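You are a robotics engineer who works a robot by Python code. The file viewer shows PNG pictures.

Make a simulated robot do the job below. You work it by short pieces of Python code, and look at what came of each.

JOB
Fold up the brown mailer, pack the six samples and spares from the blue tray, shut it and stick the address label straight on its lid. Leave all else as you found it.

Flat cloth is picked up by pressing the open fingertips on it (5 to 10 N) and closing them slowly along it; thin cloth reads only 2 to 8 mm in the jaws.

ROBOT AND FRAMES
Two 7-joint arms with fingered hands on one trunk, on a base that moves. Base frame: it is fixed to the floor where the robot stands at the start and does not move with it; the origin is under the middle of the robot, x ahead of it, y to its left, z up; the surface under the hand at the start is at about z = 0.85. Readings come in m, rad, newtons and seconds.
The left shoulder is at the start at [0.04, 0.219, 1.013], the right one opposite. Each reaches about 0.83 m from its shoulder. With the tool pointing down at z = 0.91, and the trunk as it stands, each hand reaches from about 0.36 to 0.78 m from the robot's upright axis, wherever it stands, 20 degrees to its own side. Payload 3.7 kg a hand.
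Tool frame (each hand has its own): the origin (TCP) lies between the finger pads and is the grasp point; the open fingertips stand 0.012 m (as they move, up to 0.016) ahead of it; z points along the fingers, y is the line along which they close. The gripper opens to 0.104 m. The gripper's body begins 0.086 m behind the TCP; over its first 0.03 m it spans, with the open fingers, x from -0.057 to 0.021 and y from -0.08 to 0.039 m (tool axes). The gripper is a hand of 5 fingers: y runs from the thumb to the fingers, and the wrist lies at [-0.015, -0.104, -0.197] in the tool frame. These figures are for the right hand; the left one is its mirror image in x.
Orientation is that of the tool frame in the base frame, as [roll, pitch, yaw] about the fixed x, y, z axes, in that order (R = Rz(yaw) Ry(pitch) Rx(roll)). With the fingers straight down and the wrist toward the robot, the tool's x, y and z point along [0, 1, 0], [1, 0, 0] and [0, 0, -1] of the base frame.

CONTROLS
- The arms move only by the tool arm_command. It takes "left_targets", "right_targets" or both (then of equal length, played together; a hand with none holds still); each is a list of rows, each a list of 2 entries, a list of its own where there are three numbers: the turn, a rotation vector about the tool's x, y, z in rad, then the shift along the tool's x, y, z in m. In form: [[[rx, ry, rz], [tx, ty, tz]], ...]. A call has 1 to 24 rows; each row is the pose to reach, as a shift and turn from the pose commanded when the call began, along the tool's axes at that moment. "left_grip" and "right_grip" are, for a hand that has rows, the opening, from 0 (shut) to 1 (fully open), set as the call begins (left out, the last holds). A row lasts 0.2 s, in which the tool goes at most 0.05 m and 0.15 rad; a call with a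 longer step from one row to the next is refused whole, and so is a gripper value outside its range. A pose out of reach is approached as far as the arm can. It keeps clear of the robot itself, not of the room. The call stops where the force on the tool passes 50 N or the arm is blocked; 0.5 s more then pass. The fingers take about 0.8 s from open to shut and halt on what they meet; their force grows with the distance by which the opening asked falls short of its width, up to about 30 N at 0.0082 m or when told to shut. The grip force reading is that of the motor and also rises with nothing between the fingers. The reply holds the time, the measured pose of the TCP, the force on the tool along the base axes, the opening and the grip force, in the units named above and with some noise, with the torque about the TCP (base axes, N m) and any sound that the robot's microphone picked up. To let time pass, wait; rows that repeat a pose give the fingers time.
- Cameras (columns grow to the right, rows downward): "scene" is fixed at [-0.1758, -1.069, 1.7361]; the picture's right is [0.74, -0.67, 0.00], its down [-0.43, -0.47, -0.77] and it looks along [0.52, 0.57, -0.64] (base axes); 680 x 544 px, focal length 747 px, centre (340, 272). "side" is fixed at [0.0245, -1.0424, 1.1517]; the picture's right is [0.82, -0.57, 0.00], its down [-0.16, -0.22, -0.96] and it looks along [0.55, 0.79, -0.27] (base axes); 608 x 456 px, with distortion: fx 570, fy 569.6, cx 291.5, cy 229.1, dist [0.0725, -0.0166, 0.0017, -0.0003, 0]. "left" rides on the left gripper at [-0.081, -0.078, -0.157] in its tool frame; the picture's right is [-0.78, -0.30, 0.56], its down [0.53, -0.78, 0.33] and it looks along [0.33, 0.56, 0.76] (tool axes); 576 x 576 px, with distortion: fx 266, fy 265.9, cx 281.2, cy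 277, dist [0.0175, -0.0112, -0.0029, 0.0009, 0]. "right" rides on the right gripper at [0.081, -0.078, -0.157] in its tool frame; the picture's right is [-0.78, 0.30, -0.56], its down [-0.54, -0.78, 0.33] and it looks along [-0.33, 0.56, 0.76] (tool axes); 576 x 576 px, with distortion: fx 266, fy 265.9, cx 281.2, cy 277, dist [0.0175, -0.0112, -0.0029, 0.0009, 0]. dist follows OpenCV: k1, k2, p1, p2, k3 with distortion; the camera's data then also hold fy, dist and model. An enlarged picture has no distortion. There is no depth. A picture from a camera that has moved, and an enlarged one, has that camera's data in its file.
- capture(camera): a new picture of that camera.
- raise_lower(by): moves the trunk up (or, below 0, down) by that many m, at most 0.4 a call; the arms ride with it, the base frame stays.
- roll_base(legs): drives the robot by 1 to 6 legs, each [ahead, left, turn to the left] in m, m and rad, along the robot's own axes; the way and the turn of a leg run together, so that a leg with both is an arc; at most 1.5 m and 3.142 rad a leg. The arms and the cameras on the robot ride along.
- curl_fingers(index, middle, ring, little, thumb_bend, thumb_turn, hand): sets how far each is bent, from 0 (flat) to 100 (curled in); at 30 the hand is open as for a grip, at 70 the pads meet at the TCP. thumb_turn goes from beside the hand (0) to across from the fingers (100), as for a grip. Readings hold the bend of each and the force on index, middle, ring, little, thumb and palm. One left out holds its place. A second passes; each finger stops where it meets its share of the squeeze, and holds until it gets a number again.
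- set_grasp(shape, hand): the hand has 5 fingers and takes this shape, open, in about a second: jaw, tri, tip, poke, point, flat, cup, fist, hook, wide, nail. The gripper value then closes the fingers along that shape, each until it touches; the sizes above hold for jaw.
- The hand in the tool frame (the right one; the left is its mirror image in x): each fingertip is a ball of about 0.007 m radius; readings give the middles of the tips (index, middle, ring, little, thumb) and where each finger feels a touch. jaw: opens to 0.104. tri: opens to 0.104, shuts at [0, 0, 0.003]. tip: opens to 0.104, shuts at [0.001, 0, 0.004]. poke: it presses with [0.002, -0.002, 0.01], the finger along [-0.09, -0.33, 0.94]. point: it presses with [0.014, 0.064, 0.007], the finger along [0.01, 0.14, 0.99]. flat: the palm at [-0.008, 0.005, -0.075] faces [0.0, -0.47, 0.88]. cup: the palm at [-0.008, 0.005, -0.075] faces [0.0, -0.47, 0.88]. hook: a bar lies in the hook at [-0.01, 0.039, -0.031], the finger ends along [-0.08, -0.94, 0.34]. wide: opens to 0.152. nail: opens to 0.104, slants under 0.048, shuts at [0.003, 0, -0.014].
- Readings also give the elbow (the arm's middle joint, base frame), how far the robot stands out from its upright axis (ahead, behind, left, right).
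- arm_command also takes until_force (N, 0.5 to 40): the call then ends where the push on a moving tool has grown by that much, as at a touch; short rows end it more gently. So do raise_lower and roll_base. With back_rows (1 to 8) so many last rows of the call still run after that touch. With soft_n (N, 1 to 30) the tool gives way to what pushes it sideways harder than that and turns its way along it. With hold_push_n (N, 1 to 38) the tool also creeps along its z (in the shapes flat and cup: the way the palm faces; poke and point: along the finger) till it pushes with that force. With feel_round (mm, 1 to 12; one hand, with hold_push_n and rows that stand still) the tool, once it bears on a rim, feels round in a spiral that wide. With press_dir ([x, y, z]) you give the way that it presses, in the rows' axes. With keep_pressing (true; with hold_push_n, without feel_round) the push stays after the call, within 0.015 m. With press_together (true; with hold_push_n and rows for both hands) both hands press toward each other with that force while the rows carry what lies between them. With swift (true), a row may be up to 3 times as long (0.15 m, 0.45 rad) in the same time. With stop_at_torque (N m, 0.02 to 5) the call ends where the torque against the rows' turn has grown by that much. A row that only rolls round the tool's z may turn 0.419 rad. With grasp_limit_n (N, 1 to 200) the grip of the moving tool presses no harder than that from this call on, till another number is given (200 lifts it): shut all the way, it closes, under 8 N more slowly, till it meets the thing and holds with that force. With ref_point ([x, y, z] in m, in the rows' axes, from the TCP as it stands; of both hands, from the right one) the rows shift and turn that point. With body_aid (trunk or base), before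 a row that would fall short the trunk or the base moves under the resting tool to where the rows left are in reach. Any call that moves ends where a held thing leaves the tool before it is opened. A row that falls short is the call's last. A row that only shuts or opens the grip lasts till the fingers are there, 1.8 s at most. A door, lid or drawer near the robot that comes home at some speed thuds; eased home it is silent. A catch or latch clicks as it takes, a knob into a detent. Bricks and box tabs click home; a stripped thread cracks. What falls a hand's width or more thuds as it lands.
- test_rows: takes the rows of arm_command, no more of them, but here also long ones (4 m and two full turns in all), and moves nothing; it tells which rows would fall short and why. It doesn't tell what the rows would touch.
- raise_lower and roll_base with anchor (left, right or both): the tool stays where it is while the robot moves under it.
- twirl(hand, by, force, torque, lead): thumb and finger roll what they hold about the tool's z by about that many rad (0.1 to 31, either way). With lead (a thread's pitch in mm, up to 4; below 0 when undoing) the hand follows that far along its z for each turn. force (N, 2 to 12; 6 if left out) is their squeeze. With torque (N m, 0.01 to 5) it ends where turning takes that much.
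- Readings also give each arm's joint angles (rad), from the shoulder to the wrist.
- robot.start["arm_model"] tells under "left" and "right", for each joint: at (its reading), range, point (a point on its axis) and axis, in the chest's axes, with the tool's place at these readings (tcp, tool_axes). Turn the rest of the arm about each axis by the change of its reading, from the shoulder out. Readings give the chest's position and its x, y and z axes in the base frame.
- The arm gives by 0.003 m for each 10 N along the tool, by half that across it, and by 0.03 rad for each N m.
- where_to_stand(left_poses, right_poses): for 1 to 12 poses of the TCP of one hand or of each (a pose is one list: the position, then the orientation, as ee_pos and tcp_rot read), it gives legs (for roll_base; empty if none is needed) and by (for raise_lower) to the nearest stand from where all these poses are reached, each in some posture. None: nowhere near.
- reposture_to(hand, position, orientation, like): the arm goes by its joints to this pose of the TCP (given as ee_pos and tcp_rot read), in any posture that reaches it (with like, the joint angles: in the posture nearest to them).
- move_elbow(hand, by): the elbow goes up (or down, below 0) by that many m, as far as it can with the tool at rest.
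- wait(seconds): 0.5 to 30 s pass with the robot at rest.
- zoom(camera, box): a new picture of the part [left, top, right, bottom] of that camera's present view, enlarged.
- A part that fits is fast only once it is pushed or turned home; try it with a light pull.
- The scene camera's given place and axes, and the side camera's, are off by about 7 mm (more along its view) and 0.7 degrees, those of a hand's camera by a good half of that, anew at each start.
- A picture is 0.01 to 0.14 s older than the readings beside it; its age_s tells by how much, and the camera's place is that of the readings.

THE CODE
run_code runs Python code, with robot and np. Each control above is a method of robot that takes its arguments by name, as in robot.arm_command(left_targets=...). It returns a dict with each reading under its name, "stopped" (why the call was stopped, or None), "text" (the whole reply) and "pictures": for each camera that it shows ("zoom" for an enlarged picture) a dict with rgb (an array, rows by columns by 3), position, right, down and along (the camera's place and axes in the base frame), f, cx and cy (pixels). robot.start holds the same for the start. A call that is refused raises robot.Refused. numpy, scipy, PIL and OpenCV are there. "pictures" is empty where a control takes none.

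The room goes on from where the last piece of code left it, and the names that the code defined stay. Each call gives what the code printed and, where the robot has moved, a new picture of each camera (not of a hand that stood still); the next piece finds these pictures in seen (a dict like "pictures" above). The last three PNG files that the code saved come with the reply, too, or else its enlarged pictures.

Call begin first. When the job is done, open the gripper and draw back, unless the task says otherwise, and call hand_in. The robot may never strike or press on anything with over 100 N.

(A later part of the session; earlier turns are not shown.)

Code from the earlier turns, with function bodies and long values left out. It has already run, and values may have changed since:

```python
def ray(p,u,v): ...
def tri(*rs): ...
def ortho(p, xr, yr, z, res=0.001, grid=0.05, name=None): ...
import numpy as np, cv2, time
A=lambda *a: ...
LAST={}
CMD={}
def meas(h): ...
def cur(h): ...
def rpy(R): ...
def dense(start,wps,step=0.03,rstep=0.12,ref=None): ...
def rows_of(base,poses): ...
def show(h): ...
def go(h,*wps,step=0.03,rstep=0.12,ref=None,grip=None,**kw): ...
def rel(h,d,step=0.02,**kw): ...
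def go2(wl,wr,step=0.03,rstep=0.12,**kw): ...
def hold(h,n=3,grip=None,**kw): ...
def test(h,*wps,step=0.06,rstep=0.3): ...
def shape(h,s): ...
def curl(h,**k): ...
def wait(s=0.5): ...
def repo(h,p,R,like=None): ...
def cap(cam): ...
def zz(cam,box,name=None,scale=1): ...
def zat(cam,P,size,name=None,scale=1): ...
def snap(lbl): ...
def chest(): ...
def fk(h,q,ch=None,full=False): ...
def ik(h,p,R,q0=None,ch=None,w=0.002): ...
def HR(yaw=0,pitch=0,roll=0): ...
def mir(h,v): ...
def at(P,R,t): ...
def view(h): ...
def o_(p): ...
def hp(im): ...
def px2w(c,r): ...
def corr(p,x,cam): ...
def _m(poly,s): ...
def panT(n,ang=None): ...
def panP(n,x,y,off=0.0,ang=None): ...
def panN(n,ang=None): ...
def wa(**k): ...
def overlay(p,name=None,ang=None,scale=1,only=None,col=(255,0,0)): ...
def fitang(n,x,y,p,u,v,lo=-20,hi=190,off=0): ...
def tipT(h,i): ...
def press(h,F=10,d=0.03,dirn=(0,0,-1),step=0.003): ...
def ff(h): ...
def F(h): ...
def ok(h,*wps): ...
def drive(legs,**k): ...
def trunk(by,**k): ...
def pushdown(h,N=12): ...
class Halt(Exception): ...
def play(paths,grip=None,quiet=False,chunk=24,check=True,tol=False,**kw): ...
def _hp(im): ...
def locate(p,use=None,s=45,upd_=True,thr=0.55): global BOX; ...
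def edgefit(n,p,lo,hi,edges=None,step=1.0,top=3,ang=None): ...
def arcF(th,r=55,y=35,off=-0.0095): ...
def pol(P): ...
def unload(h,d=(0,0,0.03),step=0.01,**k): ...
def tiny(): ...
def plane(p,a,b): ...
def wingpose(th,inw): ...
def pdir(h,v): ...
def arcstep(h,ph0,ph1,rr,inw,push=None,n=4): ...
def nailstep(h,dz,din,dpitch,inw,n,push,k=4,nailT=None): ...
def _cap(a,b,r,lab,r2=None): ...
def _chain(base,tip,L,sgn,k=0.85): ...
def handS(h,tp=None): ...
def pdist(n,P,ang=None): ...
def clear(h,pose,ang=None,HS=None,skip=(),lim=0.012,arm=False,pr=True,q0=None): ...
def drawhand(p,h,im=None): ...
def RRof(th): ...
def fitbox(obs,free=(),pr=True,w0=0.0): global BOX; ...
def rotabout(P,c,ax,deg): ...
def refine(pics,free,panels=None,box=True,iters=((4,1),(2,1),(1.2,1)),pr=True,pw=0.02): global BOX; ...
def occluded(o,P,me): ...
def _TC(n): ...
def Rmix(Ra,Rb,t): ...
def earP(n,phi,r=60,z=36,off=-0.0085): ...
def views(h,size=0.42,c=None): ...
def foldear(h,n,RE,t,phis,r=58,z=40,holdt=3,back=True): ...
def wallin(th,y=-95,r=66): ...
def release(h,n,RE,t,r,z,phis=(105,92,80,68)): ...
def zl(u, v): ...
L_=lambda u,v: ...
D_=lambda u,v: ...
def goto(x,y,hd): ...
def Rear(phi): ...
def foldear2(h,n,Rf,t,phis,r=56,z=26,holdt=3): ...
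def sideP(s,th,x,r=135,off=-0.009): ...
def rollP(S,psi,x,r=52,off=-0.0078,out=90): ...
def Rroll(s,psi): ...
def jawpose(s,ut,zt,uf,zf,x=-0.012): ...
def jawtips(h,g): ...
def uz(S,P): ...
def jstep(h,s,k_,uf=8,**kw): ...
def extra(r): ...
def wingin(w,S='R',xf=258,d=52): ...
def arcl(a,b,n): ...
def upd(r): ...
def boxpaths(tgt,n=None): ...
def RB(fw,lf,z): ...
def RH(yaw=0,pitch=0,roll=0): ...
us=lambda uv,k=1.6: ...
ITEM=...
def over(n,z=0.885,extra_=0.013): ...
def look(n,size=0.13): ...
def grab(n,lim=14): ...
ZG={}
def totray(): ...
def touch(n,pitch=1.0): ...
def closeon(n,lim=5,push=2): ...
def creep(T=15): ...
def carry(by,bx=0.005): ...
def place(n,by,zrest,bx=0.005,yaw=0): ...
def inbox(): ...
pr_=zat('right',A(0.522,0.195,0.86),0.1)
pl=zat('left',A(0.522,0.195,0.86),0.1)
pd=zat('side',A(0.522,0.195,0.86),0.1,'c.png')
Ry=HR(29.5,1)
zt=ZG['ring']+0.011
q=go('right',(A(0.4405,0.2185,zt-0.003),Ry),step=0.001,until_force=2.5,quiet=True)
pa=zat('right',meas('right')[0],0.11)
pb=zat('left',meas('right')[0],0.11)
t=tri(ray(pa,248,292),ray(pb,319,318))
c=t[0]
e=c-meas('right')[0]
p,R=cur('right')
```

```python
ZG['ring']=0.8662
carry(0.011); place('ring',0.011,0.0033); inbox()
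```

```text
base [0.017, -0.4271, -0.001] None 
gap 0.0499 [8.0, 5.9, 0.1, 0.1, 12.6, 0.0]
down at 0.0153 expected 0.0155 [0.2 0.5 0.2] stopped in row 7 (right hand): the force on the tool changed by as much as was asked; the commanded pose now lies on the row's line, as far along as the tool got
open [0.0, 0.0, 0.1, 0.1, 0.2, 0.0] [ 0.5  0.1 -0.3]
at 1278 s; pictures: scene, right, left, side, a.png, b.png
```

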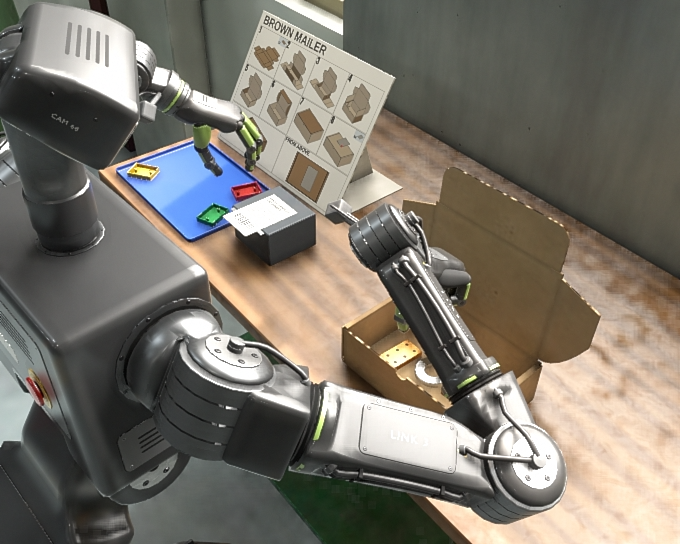

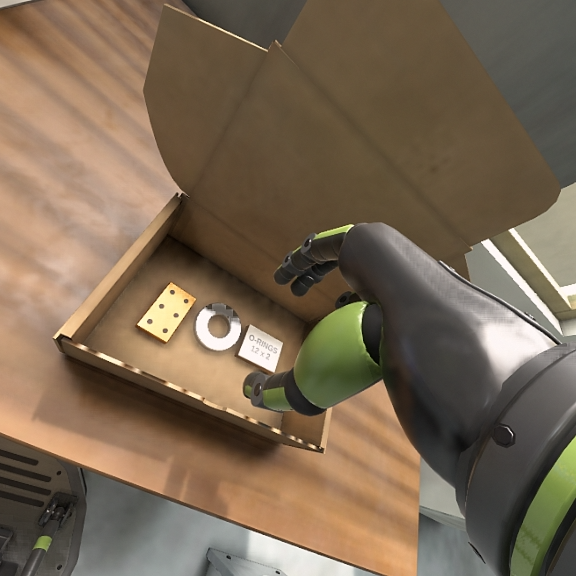

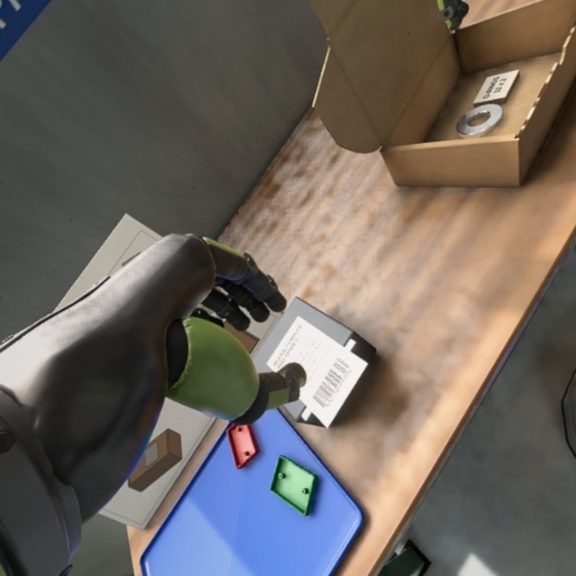

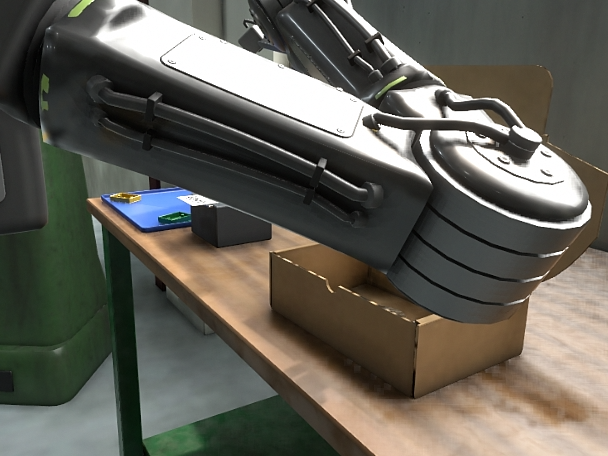

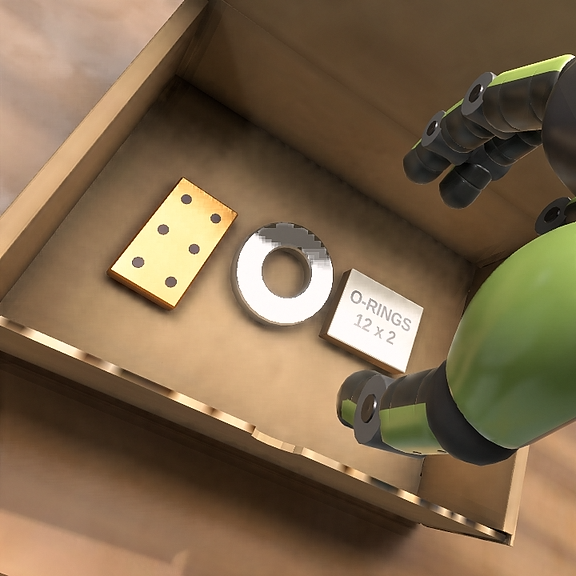

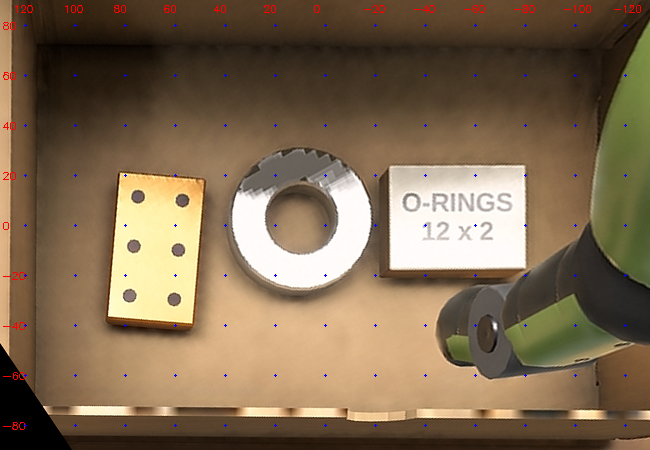

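```python
totray()
trr=zat('right',A(0.48,0.10,0.86),0.36); tl=zat('left',A(0.48,0.10,0.86),0.36)
def shellfit(p,n,z=0.8645):
    res=0.0004; xr=(0.36,0.62); yr=(-0.06,0.28); im=ortho(p,xr,yr,z,res,0); hsv=cv2.cvtColor(im,cv2.COLOR_RGB2HSV); H,S_,V=[hsv[...,i].astype(int) for i in range(3)]
    m={'yellow':(H>17)&(H<38)&(S_>90),'green':(H>55)&(H<88)&(S_>70),'red':((H<6)|(H>170))&(S_>100)}[n].astype(np.uint8)
    x,y=ITEM[n][:2]; rr,cc=np.mgrid[:m.shape[0],:m.shape[1]]; m[np.hypot(xr[1]-rr*res-x,yr[1]-cc*res-y)>0.05]=0
    m=cv2.morphologyEx(m,cv2.MORPH_CLOSE,np.ones((5,5))); m=cv2.morphologyEx(m,cv2.MORPH_OPEN,np.ones((3,3)))
    c=max(cv2.findContours(m,cv2.RETR_EXTERNAL,cv2.CHAIN_APPROX_NONE)[0],key=cv2.contourArea); bp=cv2.boxPoints(cv2.minAreaRect(c))
    P=np.c_[xr[1]-bp[:,1]*res,yr[1]-bp[:,0]*res]; e1=P[1]-P[0]; e2=P[2]-P[1]
    print(n,P.mean(0),[(np.linalg.norm(e).round(4),(np.degrees(np.arctan2(e[1],e[0]))%180).round(1)) for e in (e1,e2)])
for p in (trr,tl):
    for n in ('yellow','green','red'): shellfit(p,n)
save(np.vstack([ortho(p,(0.37,0.61),(-0.06,0.28),0.8645,0.0005,0.02) for p in (trr,tl)]),'a.png')
```

```text
base [0.0233, 0.1602, -0.005] None 
yellow [0.4486 0.219 ] [(np.float32(0.0481), np.float32(137.0)), (np.float32(0.0328), np.float32(47.0))]
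green [ 0.4575 -0.012 ] [(np.float32(0.0404), np.float32(107.6)), (np.float32(0.0565), np.float32(17.6))]
red [0.557  0.0094] [(np.float32(0.0576), np.float32(160.1)), (np.float32(0.0401), np.float32(70.1))]
yellow [0.4365 0.219 ] [(np.float32(0.0565), np.float32(120.3)), (np.float32(0.0393), np.float32(30.3))]
green [ 0.4558 -0.0046] [(np.float32(0.0526), np.float32(107.7)), (np.float32(0.0562), np.float32(17.7))]
red [0.5574 0.0125] [(np.float32(0.0581), np.float32(160.3)), (np.float32(0.0417), np.float32(70.3))]
at 1283 s; pictures: scene, right, left, side, a.png
```

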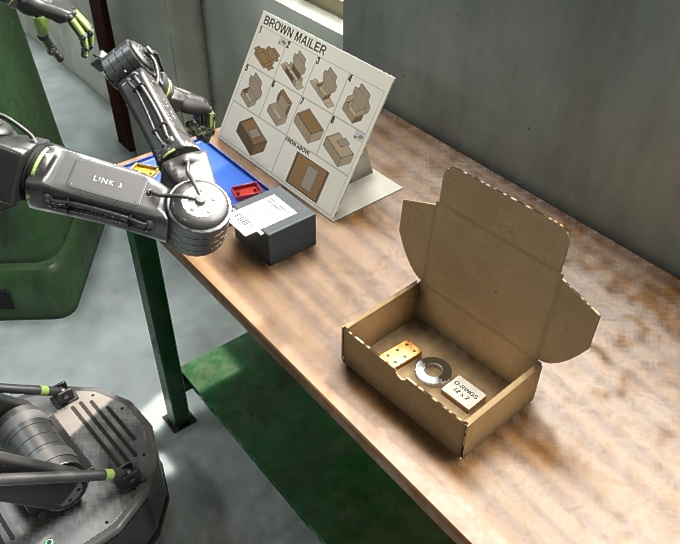

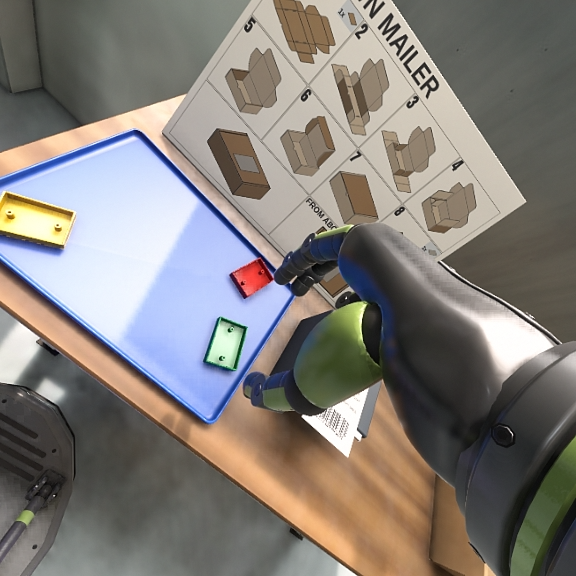

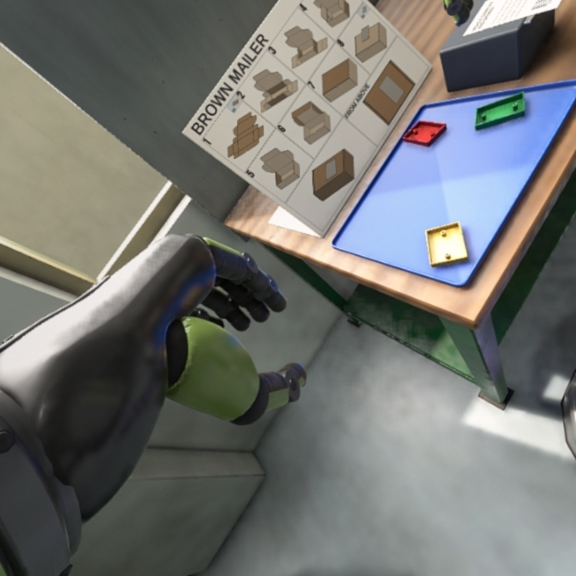

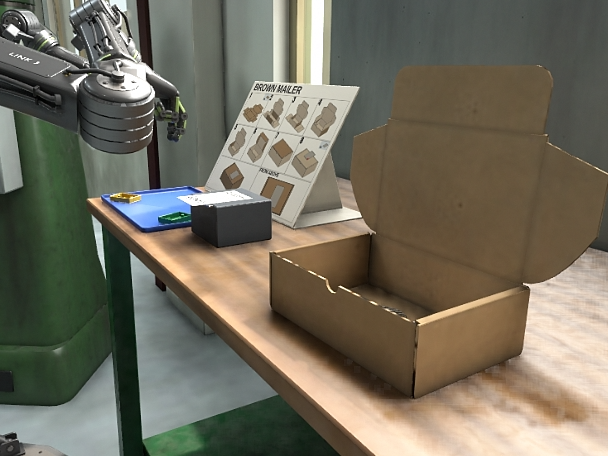

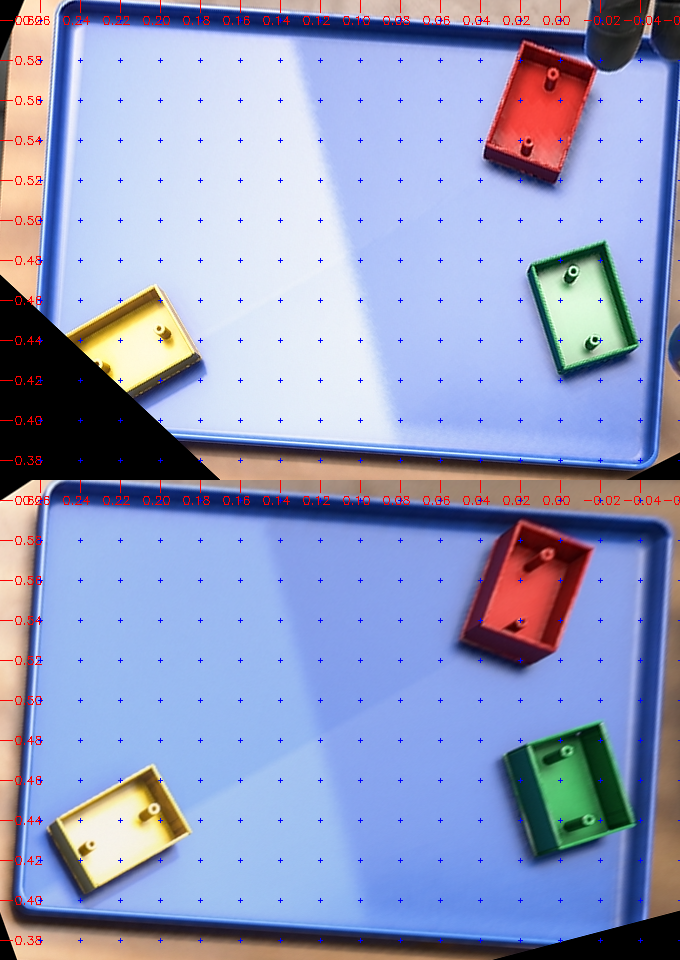

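```python
ITEM['yellow']=(0.4368,0.217,30.3,0.040,0.865); ITEM['green']=(0.4575,-0.011,17.6,0.055,0.864); ITEM['red']=(0.5575,0.0105,70,0.040,0.864)
def closeon(n,lim=5,push=2):
    q=hold('right',10,grip=0,grasp_limit_n=lim,hold_push_n=push,tol=True); show('right'); ZG[n]=meas('right')[0][2]
    CMD.pop('right',None)
    q=rel('right',(0,0,0.012),step=0.004,tol=True); wait(1); print(LAST['right_finger_gap'],ff('right'),LAST['right_touch'],LAST.get('right_mean force'))
over('green',extra_=0.010); touch('green'); closeon('green',4.5); creep(15)
zat('side',meas('right')[0],0.12,'b.png')
```

```text
[(3, 'table', 'index_tip'), (28, 'obst0', 'little')] ikerr 0.0000 q [ 0.72  0.93 -1.03  2.15  0.62 -1.2   0.81]
None
right p [ 0.4575 -0.011   0.8821] rpy [-179.9    0.3  107.5] F [-0.3, 0.0, 0.8] gap 0.0643 ff [0.1, 0.1, 0.1, 0.0, 0.1, 0.1] q [ 0.75  0.92 -1.    2.18  0.66 -1.27  0.81]
touch z 0.8658 [-0.1 -0.5  0. ] [0.1, 0.1, 0.0, 0.1, 0.3, 0.1] True [0.862  0.8625 0.8624] [None, None, None, None, [0.0046, -0.0449, 0.0111]]
right p [ 0.4578 -0.0094  0.8662] rpy [179.2   0.2 107.4] F [-0.7, -0.4, 2.1] gap 0.0523 ff [2.0, 2.2, 0.0, 0.0, 6.2, 0.1] q [ 0.71  0.92 -1.01  2.16  0.6  -1.22  0.82]
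0.0522 [2.0, 2.3, 0.0, 0.0, 4.2, 0.1] [[0.0075, 0.0273, 0.0048], [-0.0081, 0.0269, 0.0038], None, None, [-0.0001, -0.0293, 0.0032]] [-0.14, 0.08, 0.16]
creep mm: median [-0. -0.] p90 4.16 gap 0.0522
at 1310 s; pictures: scene, right, side, a.png, b.png
```

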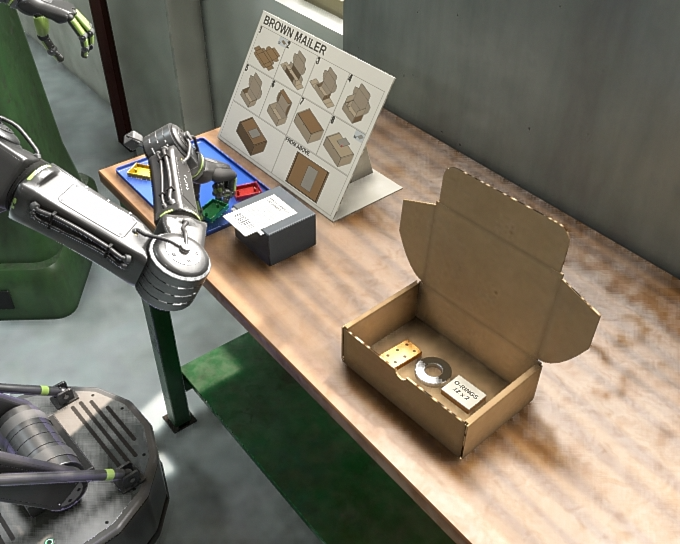

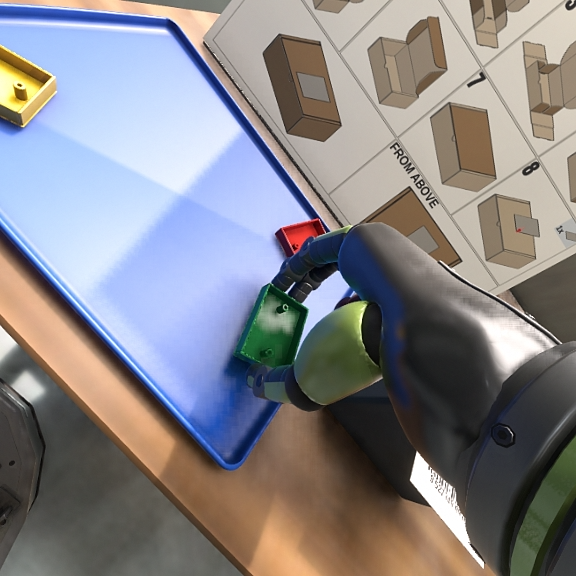

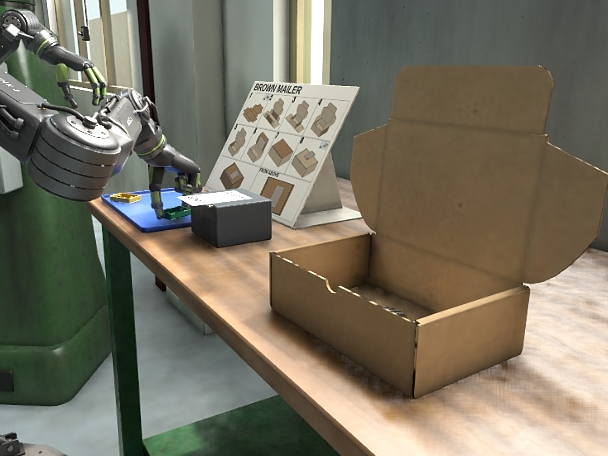

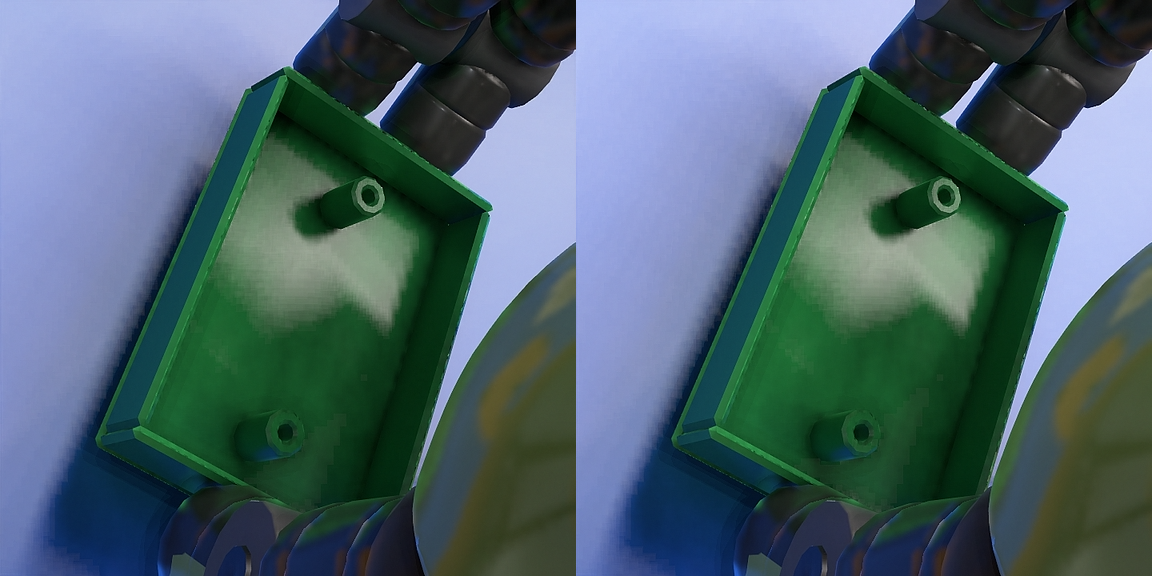

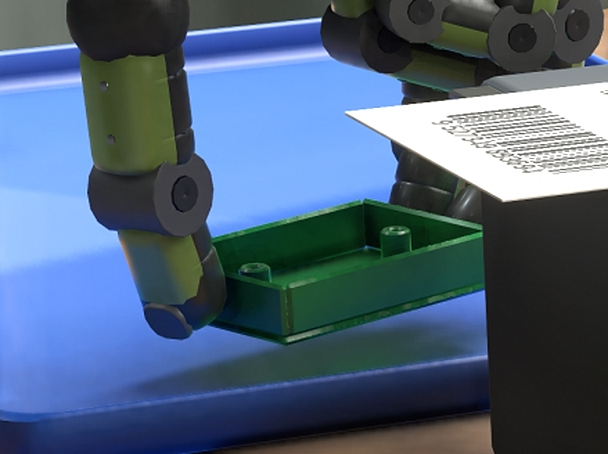

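```python
carry(0.067); place('green',0.067,0.0133,bx=-0.004,yaw=-3); inbox()
totray(); over('yellow',extra_=0.012); touch('yellow'); closeon('yellow',4.5)
bx=[215,270,325,380]; a=zz('right',bx)['rgb']; wait(10); b=zz('right',bx)['rgb']; save(np.hstack([a,b]),'c.png'); print(LAST['right_finger_gap'])
```

```text
base [0.0169, -0.3804, -0.009] None 
gap 0.0522 [1.9, 2.3, 0.0, 0.0, 4.2, 0.0]
down at 0.025 expected 0.0255 [ 0.9  0.2 -0.7] None
open [0.0, 0.0, 0.0, 0.0, 0.0, 0.0] [0.  0.2 0.5]
base [0.0201, 0.1674, -0.013] None 
[(3, 'table', 'index_tip')] ikerr 0.0000 q [ 0.97  0.32 -1.37  1.94  0.5  -1.37  0.97]
None
right p [0.4358 0.2135 0.8846] rpy [-180.     0.2  120.4] F [0.3, 0.0, 0.5] gap 0.0513 ff [0.0, 0.0, 0.0, 0.0, 0.0, 0.1] q [ 1.    0.32 -1.34  1.97  0.54 -1.42  0.96]
touch z 0.8668 [-0.2 -0.9  1.4] [0.0, 0.0, 0.0, 0.0, 1.5, 0.0] True [0.863  0.863  0.8625] [None, None, None, None, [0.0033, -0.0374, 0.0119]]
right p [0.4373 0.2187 0.8659] rpy [179.   -0.4 119.9] F [0.0, -0.9, 3.2] gap 0.0361 ff [1.9, 2.2, 0.0, 0.0, 6.7, 0.0] q [ 0.96  0.32 -1.36  1.94  0.48 -1.38  0.97]
0.034 [1.9, 2.5, 0.0, 0.1, 4.3, 0.1] [[0.0091, 0.0171, 0.0038], [-0.0075, 0.0177, 0.0033], None, None, [0.0005, -0.0225, 0.0031]] [0.12, -0.16, -0.16]
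0.0346
at 1358 s; pictures: scene, right, left, side, a.png, b.png, c.png
```

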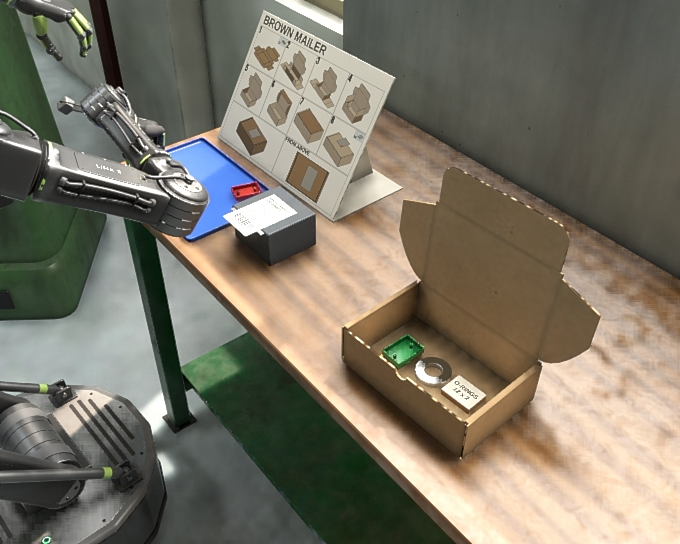

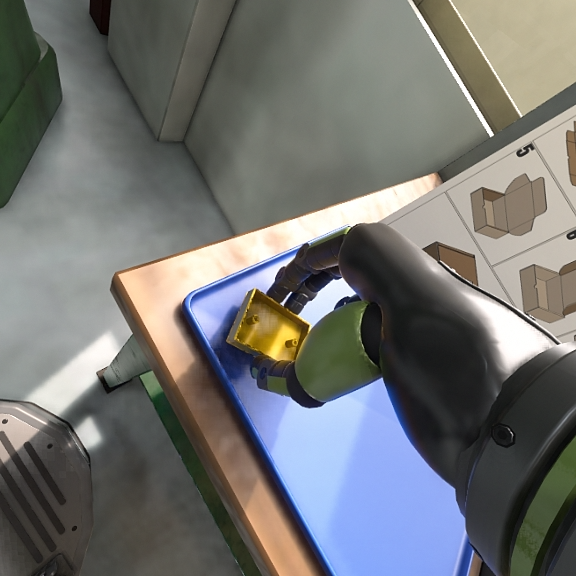

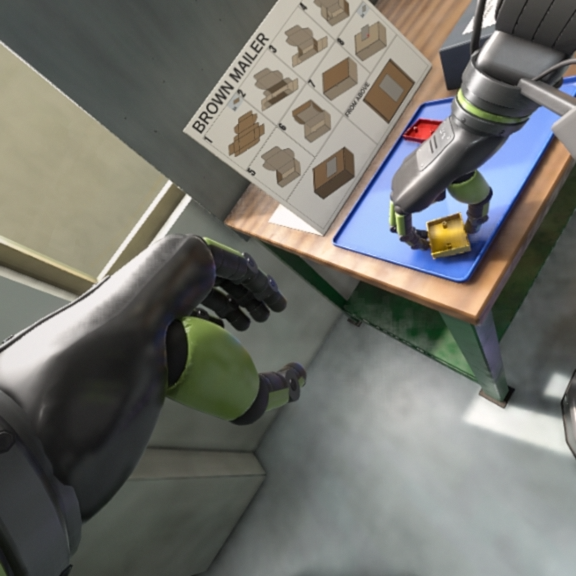

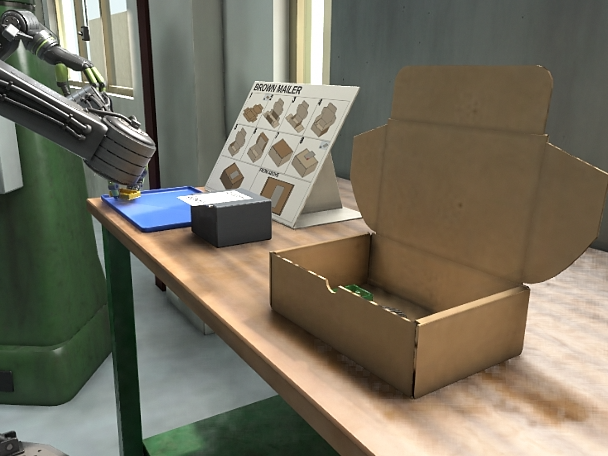

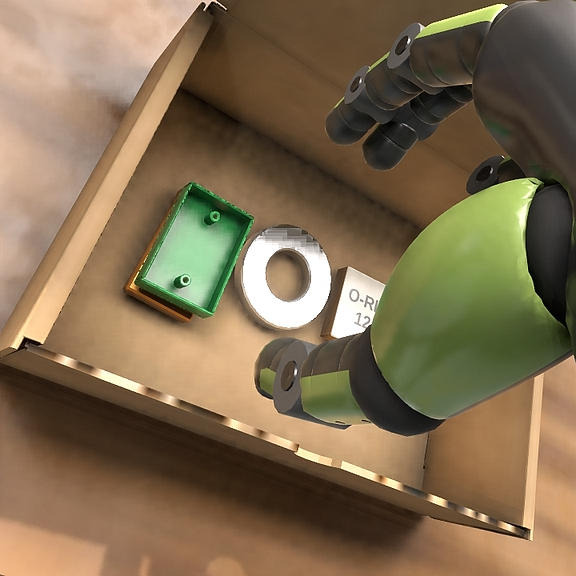

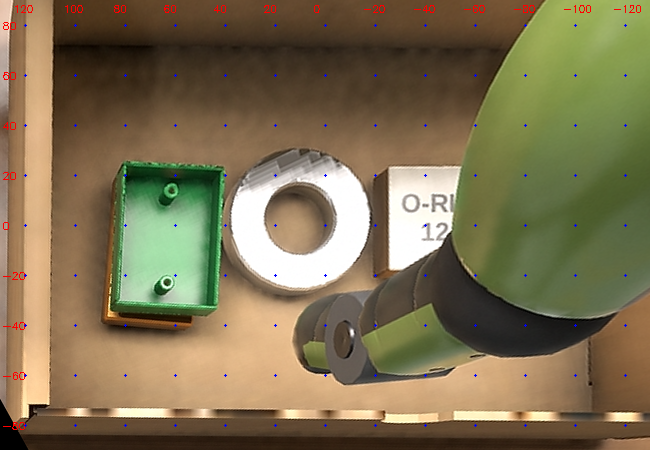

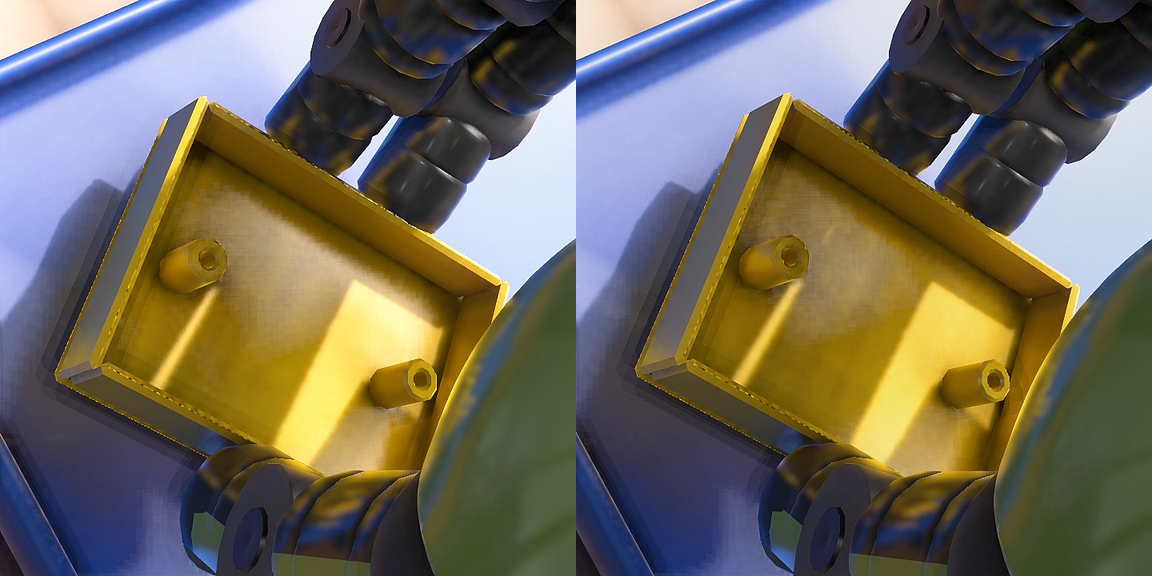

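```python
carry(0.009); place('yellow',0.009,0.0133,bx=0.003); inbox()
totray(); over('red',extra_=0.012); touch('red'); closeon('red',4.5)
bx=[215,270,325,380]; a=zz('right',bx)['rgb']; wait(10); b=zz('right',bx)['rgb']; save(np.hstack([a,b]),'c.png'); print(LAST['right_finger_gap'])
```

```text
base [0.0196, -0.4357, -0.011] None 
gap 0.0352 [2.1, 2.8, 0.0, 0.1, 4.8, 0.1]
down at 0.0249 expected 0.0252 [-0.2  0.  -0.1] stopped in row 7 (right hand): the force on the tool changed by as much as was asked; the commanded pose now lies on the row's line, as far along as the tool got
open [0.0, 0.1, 0.1, 0.0, 0.1, 0.0] [ 0.  -0.2 -0.1]
base [0.0197, 0.163, 0.009] None 
[(3, 'table', 'middle_tip'), (20, 'obst3', 'palm'), (33, 'obst0', 'thenar')] ikerr 0.0000 q [ 0.93  0.65 -0.92  1.4   1.45 -1.18 -0.72]
None
right p [0.5568 0.0096 0.8852] rpy [-180.     0.   159.9] F [0.5, 0.7, 0.1] gap 0.0508 ff [0.0, 0.0, 0.0, 0.1, 0.0, 0.0] q [ 0.97  0.67 -0.92  1.43  1.47 -1.21 -0.68]
touch z 0.8659 [0.4 0.3 1.2] [0.0, 0.0, 0.1, 0.1, 0.6, 0.0] True [0.8623 0.862  0.8625] [None, None, None, None, [0.0035, -0.0382, 0.0117]]
right p [0.5576 0.0095 0.8661] rpy [179.   -0.2 160. ] F [-0.4, 0.1, 3.0] gap 0.034 ff [2.1, 2.9, 0.0, 0.0, 7.1, 0.1] q [ 0.94  0.66 -0.92  1.41  1.47 -1.17 -0.72]
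0.034 [2.1, 2.8, 0.0, 0.0, 4.7, 0.0] [[0.0089, 0.0186, 0.0041], [-0.0079, 0.0177, 0.0041], None, None, [-0.0005, -0.0216, 0.003]] [0.0, -0.12, -0.24]
0.0346
at 1410 s; pictures: scene, right, left, side, a.png, b.png, c.png
```

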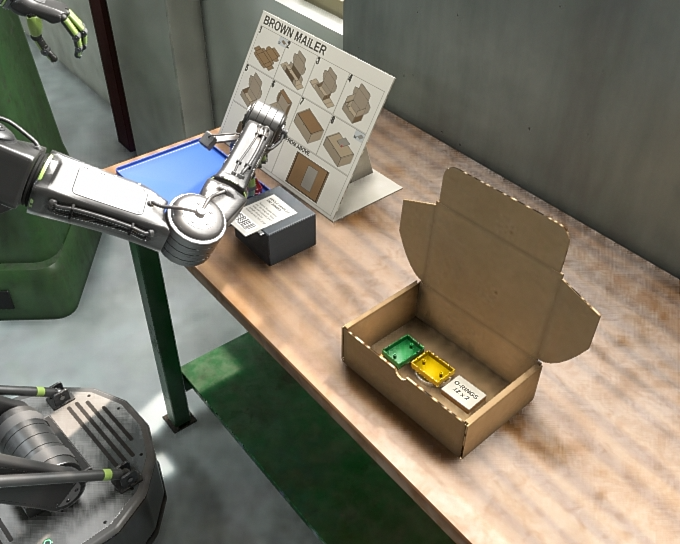

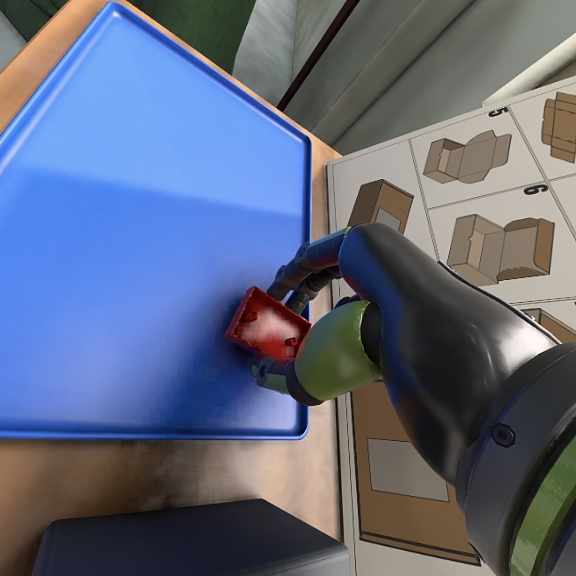

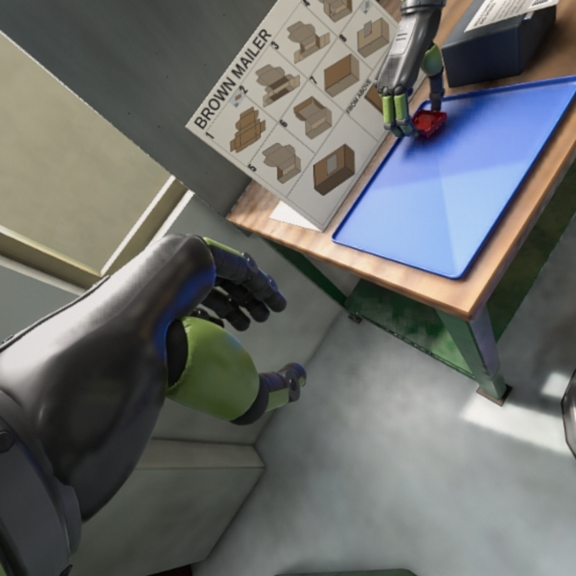

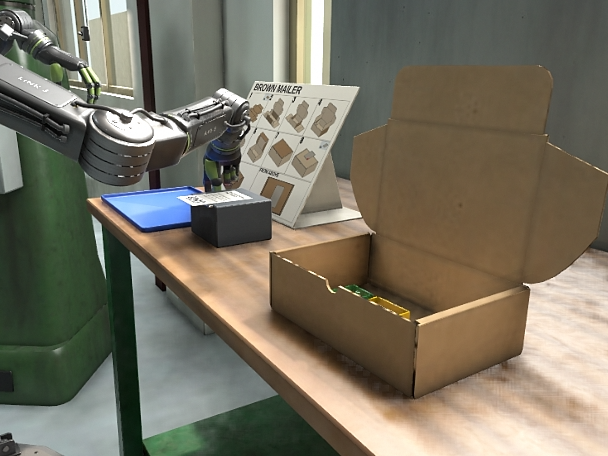

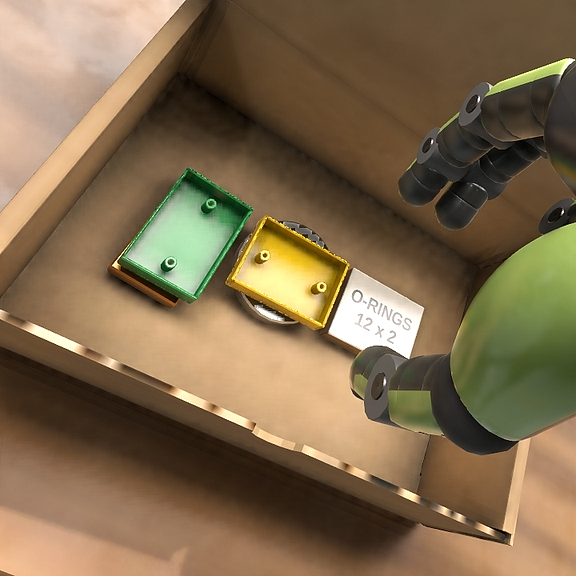

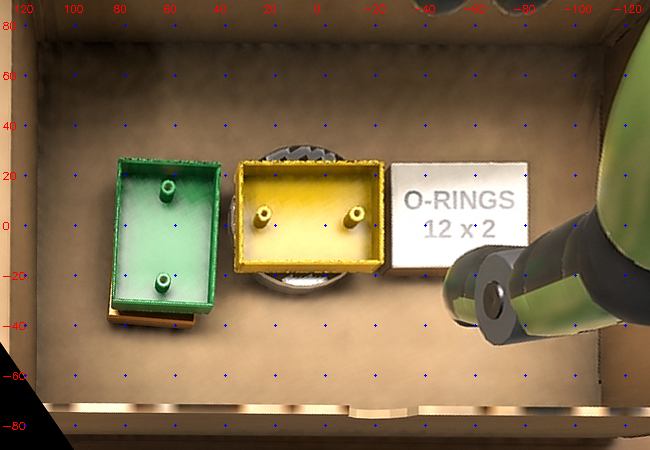

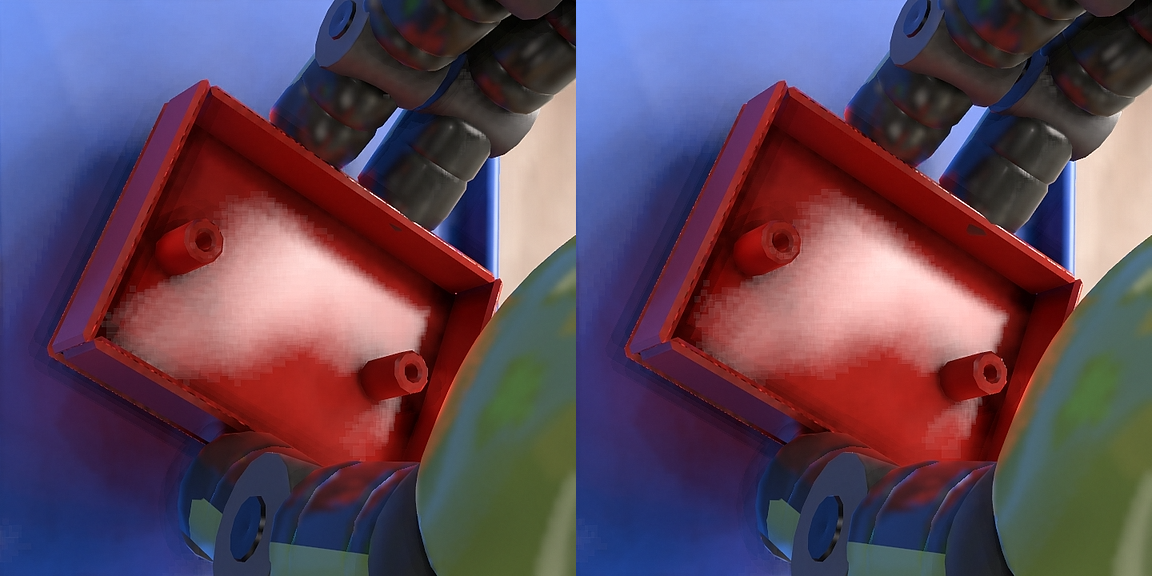

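```python
cardp=zat('left',A(0.70,0.07,0.98),0.55,'c.png',1.5)
carry(-0.056); place('red',-0.056,0.0143,bx=0.005); inbox()
```

```text
base [0.0137, -0.4999, 0.006] None 
gap 0.0336 [1.9, 3.1, 0.0, 0.0, 4.9, 0.1]
down at 0.0273 expected 0.0264 [-0.4  0.3  1.8] None
open [0.0, 0.0, 0.0, 0.0, 0.1, 0.1] [-0.6  0.   0.5]
at 1432 s; pictures: scene, right, left, side, c.png, a.png, b.png
```

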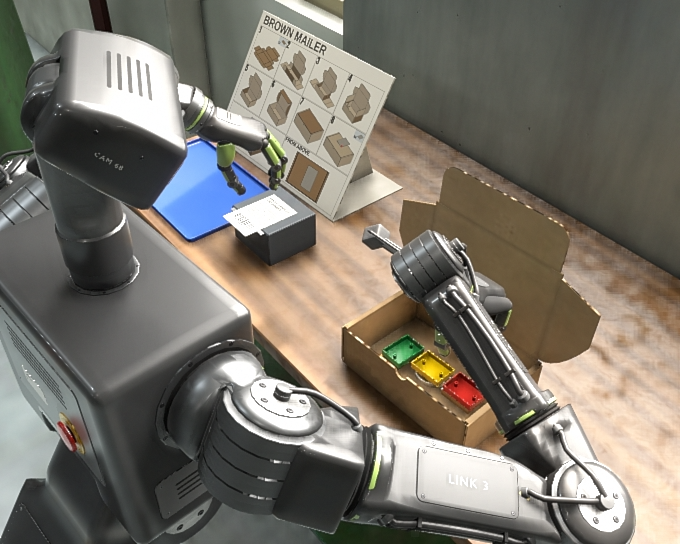

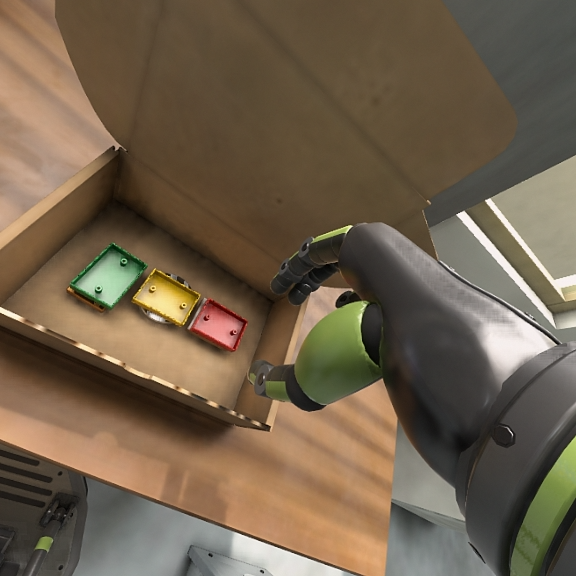

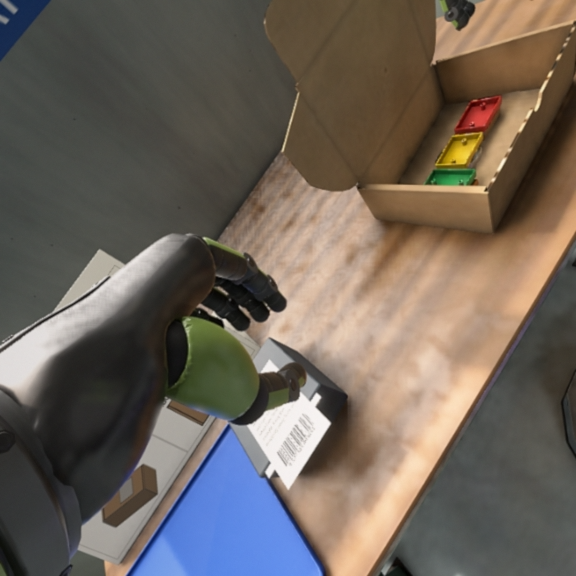

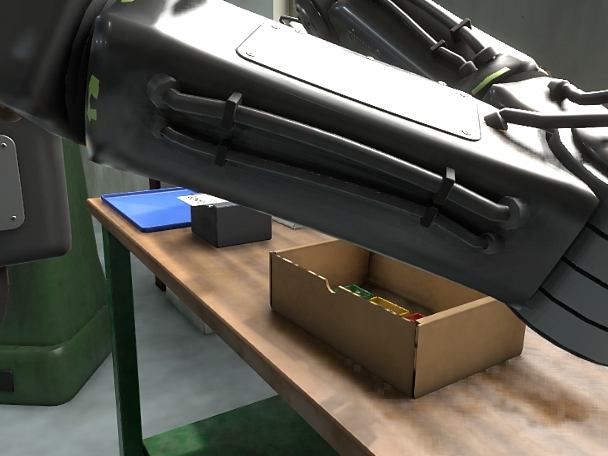

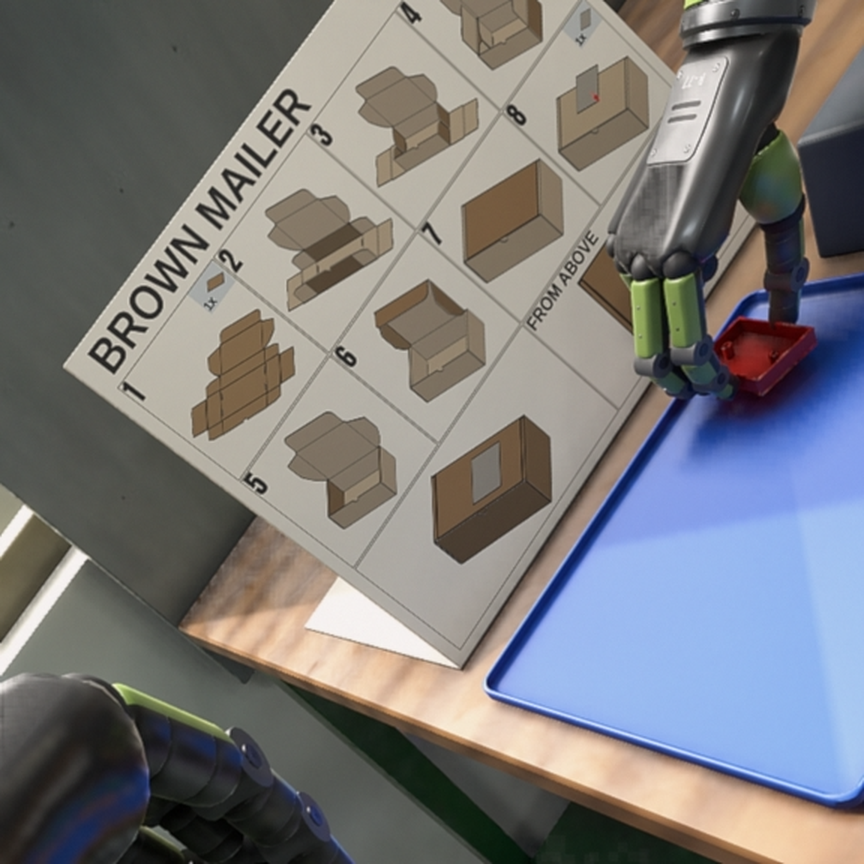

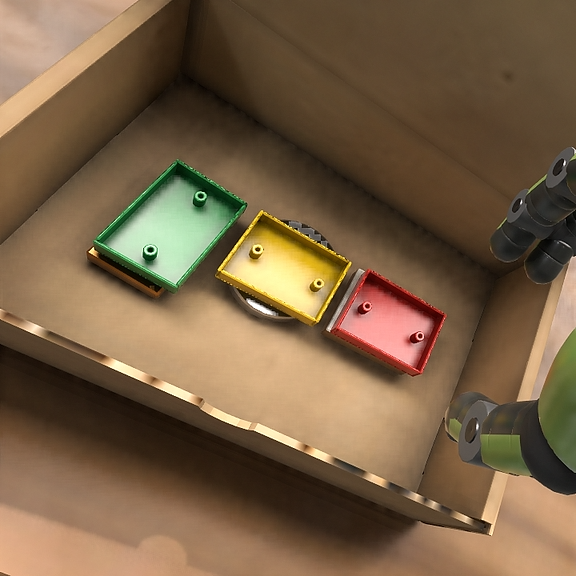

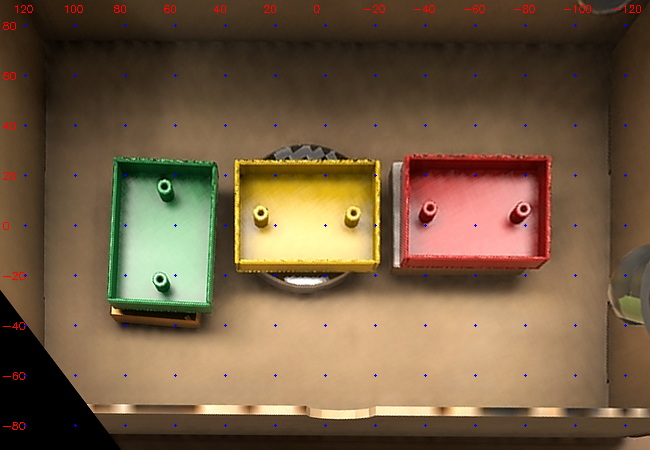

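```python
go('right',(A(0.38,-0.74,1.05),HR(40,10)),step=0.03)
go('left',(RB(0.36,0.20,1.08),RH(-35,15)))
goto(0.0,-0.594,0)
ps=zat('scene',B(0.03,0,0.14),0.6); pl=cap('left'); pr_=cap('right'); pd=zat('side',B(0.03,0,0.14),0.6)
refine([ps,pl,pr_,pd],['lid','wingL','wingR','tuck'],iters=((4,1),(2.5,1),(1.5,1)))
overlay(ps,'a.png'); overlay(pd,'b.png')
print('tuck crease',toB(panP('lid',316.5,0)),'tuck tip',toB(panP('tuck',386,0)))
for pitch in (-5,5,15):
    pose=(panP('lid',318,0)+A(0,0,0.003),BR(0,pitch))
    for hh in ('left','right'):
        print(hh,pitch,end=' '); clear(hh,pose,HS=handS(hh,jawtips(hh,0.03)),skip=('index_tip','middle_tip','ring_tip','thumb_tip'),arm=True,lim=0.015)
```

```text
base [0.0031, -0.5937, 0.006] None 
BOX [ 0.4704 -0.5945 -0.336 ] {'lid': -5.8, 'wingL': -2.0, 'wingR': -3.0, 'tuck': 1.7} n 1249 med 1.09
tuck crease [ 0.0975 -0.      0.2358] tuck tip [ 0.1025 -0.      0.3052]
left -5 [(0, 'tuck', 'little_tip'), (12, 'lid', 'little_tip')] ikerr 0.0001 q [ 1.35  0.04 -0.82  1.37  0.61 -1.88  0.83]
right -5 [(0, 'tuck', 'little_tip'), (12, 'lid', 'little_tip')] ikerr 0.0001 q [ 1.57  0.19 -1.19  1.38  0.97 -1.69  1.05]
left 5 [(-2, 'tuck', 'little_tip'), (13, 'lid', 'little_tip')] ikerr 0.0001 q [ 1.27  0.08 -0.84  1.55  0.46 -1.85  0.87]
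right 5 [(-2, 'tuck', 'little_tip'), (13, 'lid', 'little_tip')] ikerr 0.0001 q [ 1.49  0.23 -1.16  1.56  0.77 -1.69  1.12]
left 15 [(-5, 'tuck', 'little_tip'), (13, 'lid', 'little_tip')] ikerr 0.0001 q [ 1.19  0.1  -0.86  1.7   0.29 -1.8   0.89]
right 15 [(-5, 'tuck', 'little_tip'), (13, 'lid', 'little_tip')] ikerr 0.0001 q [ 1.4   0.24 -1.13  1.71  0.55 -1.7   1.15]
at 1437 s; pictures: scene, right, left, side, a.png, b.png
```

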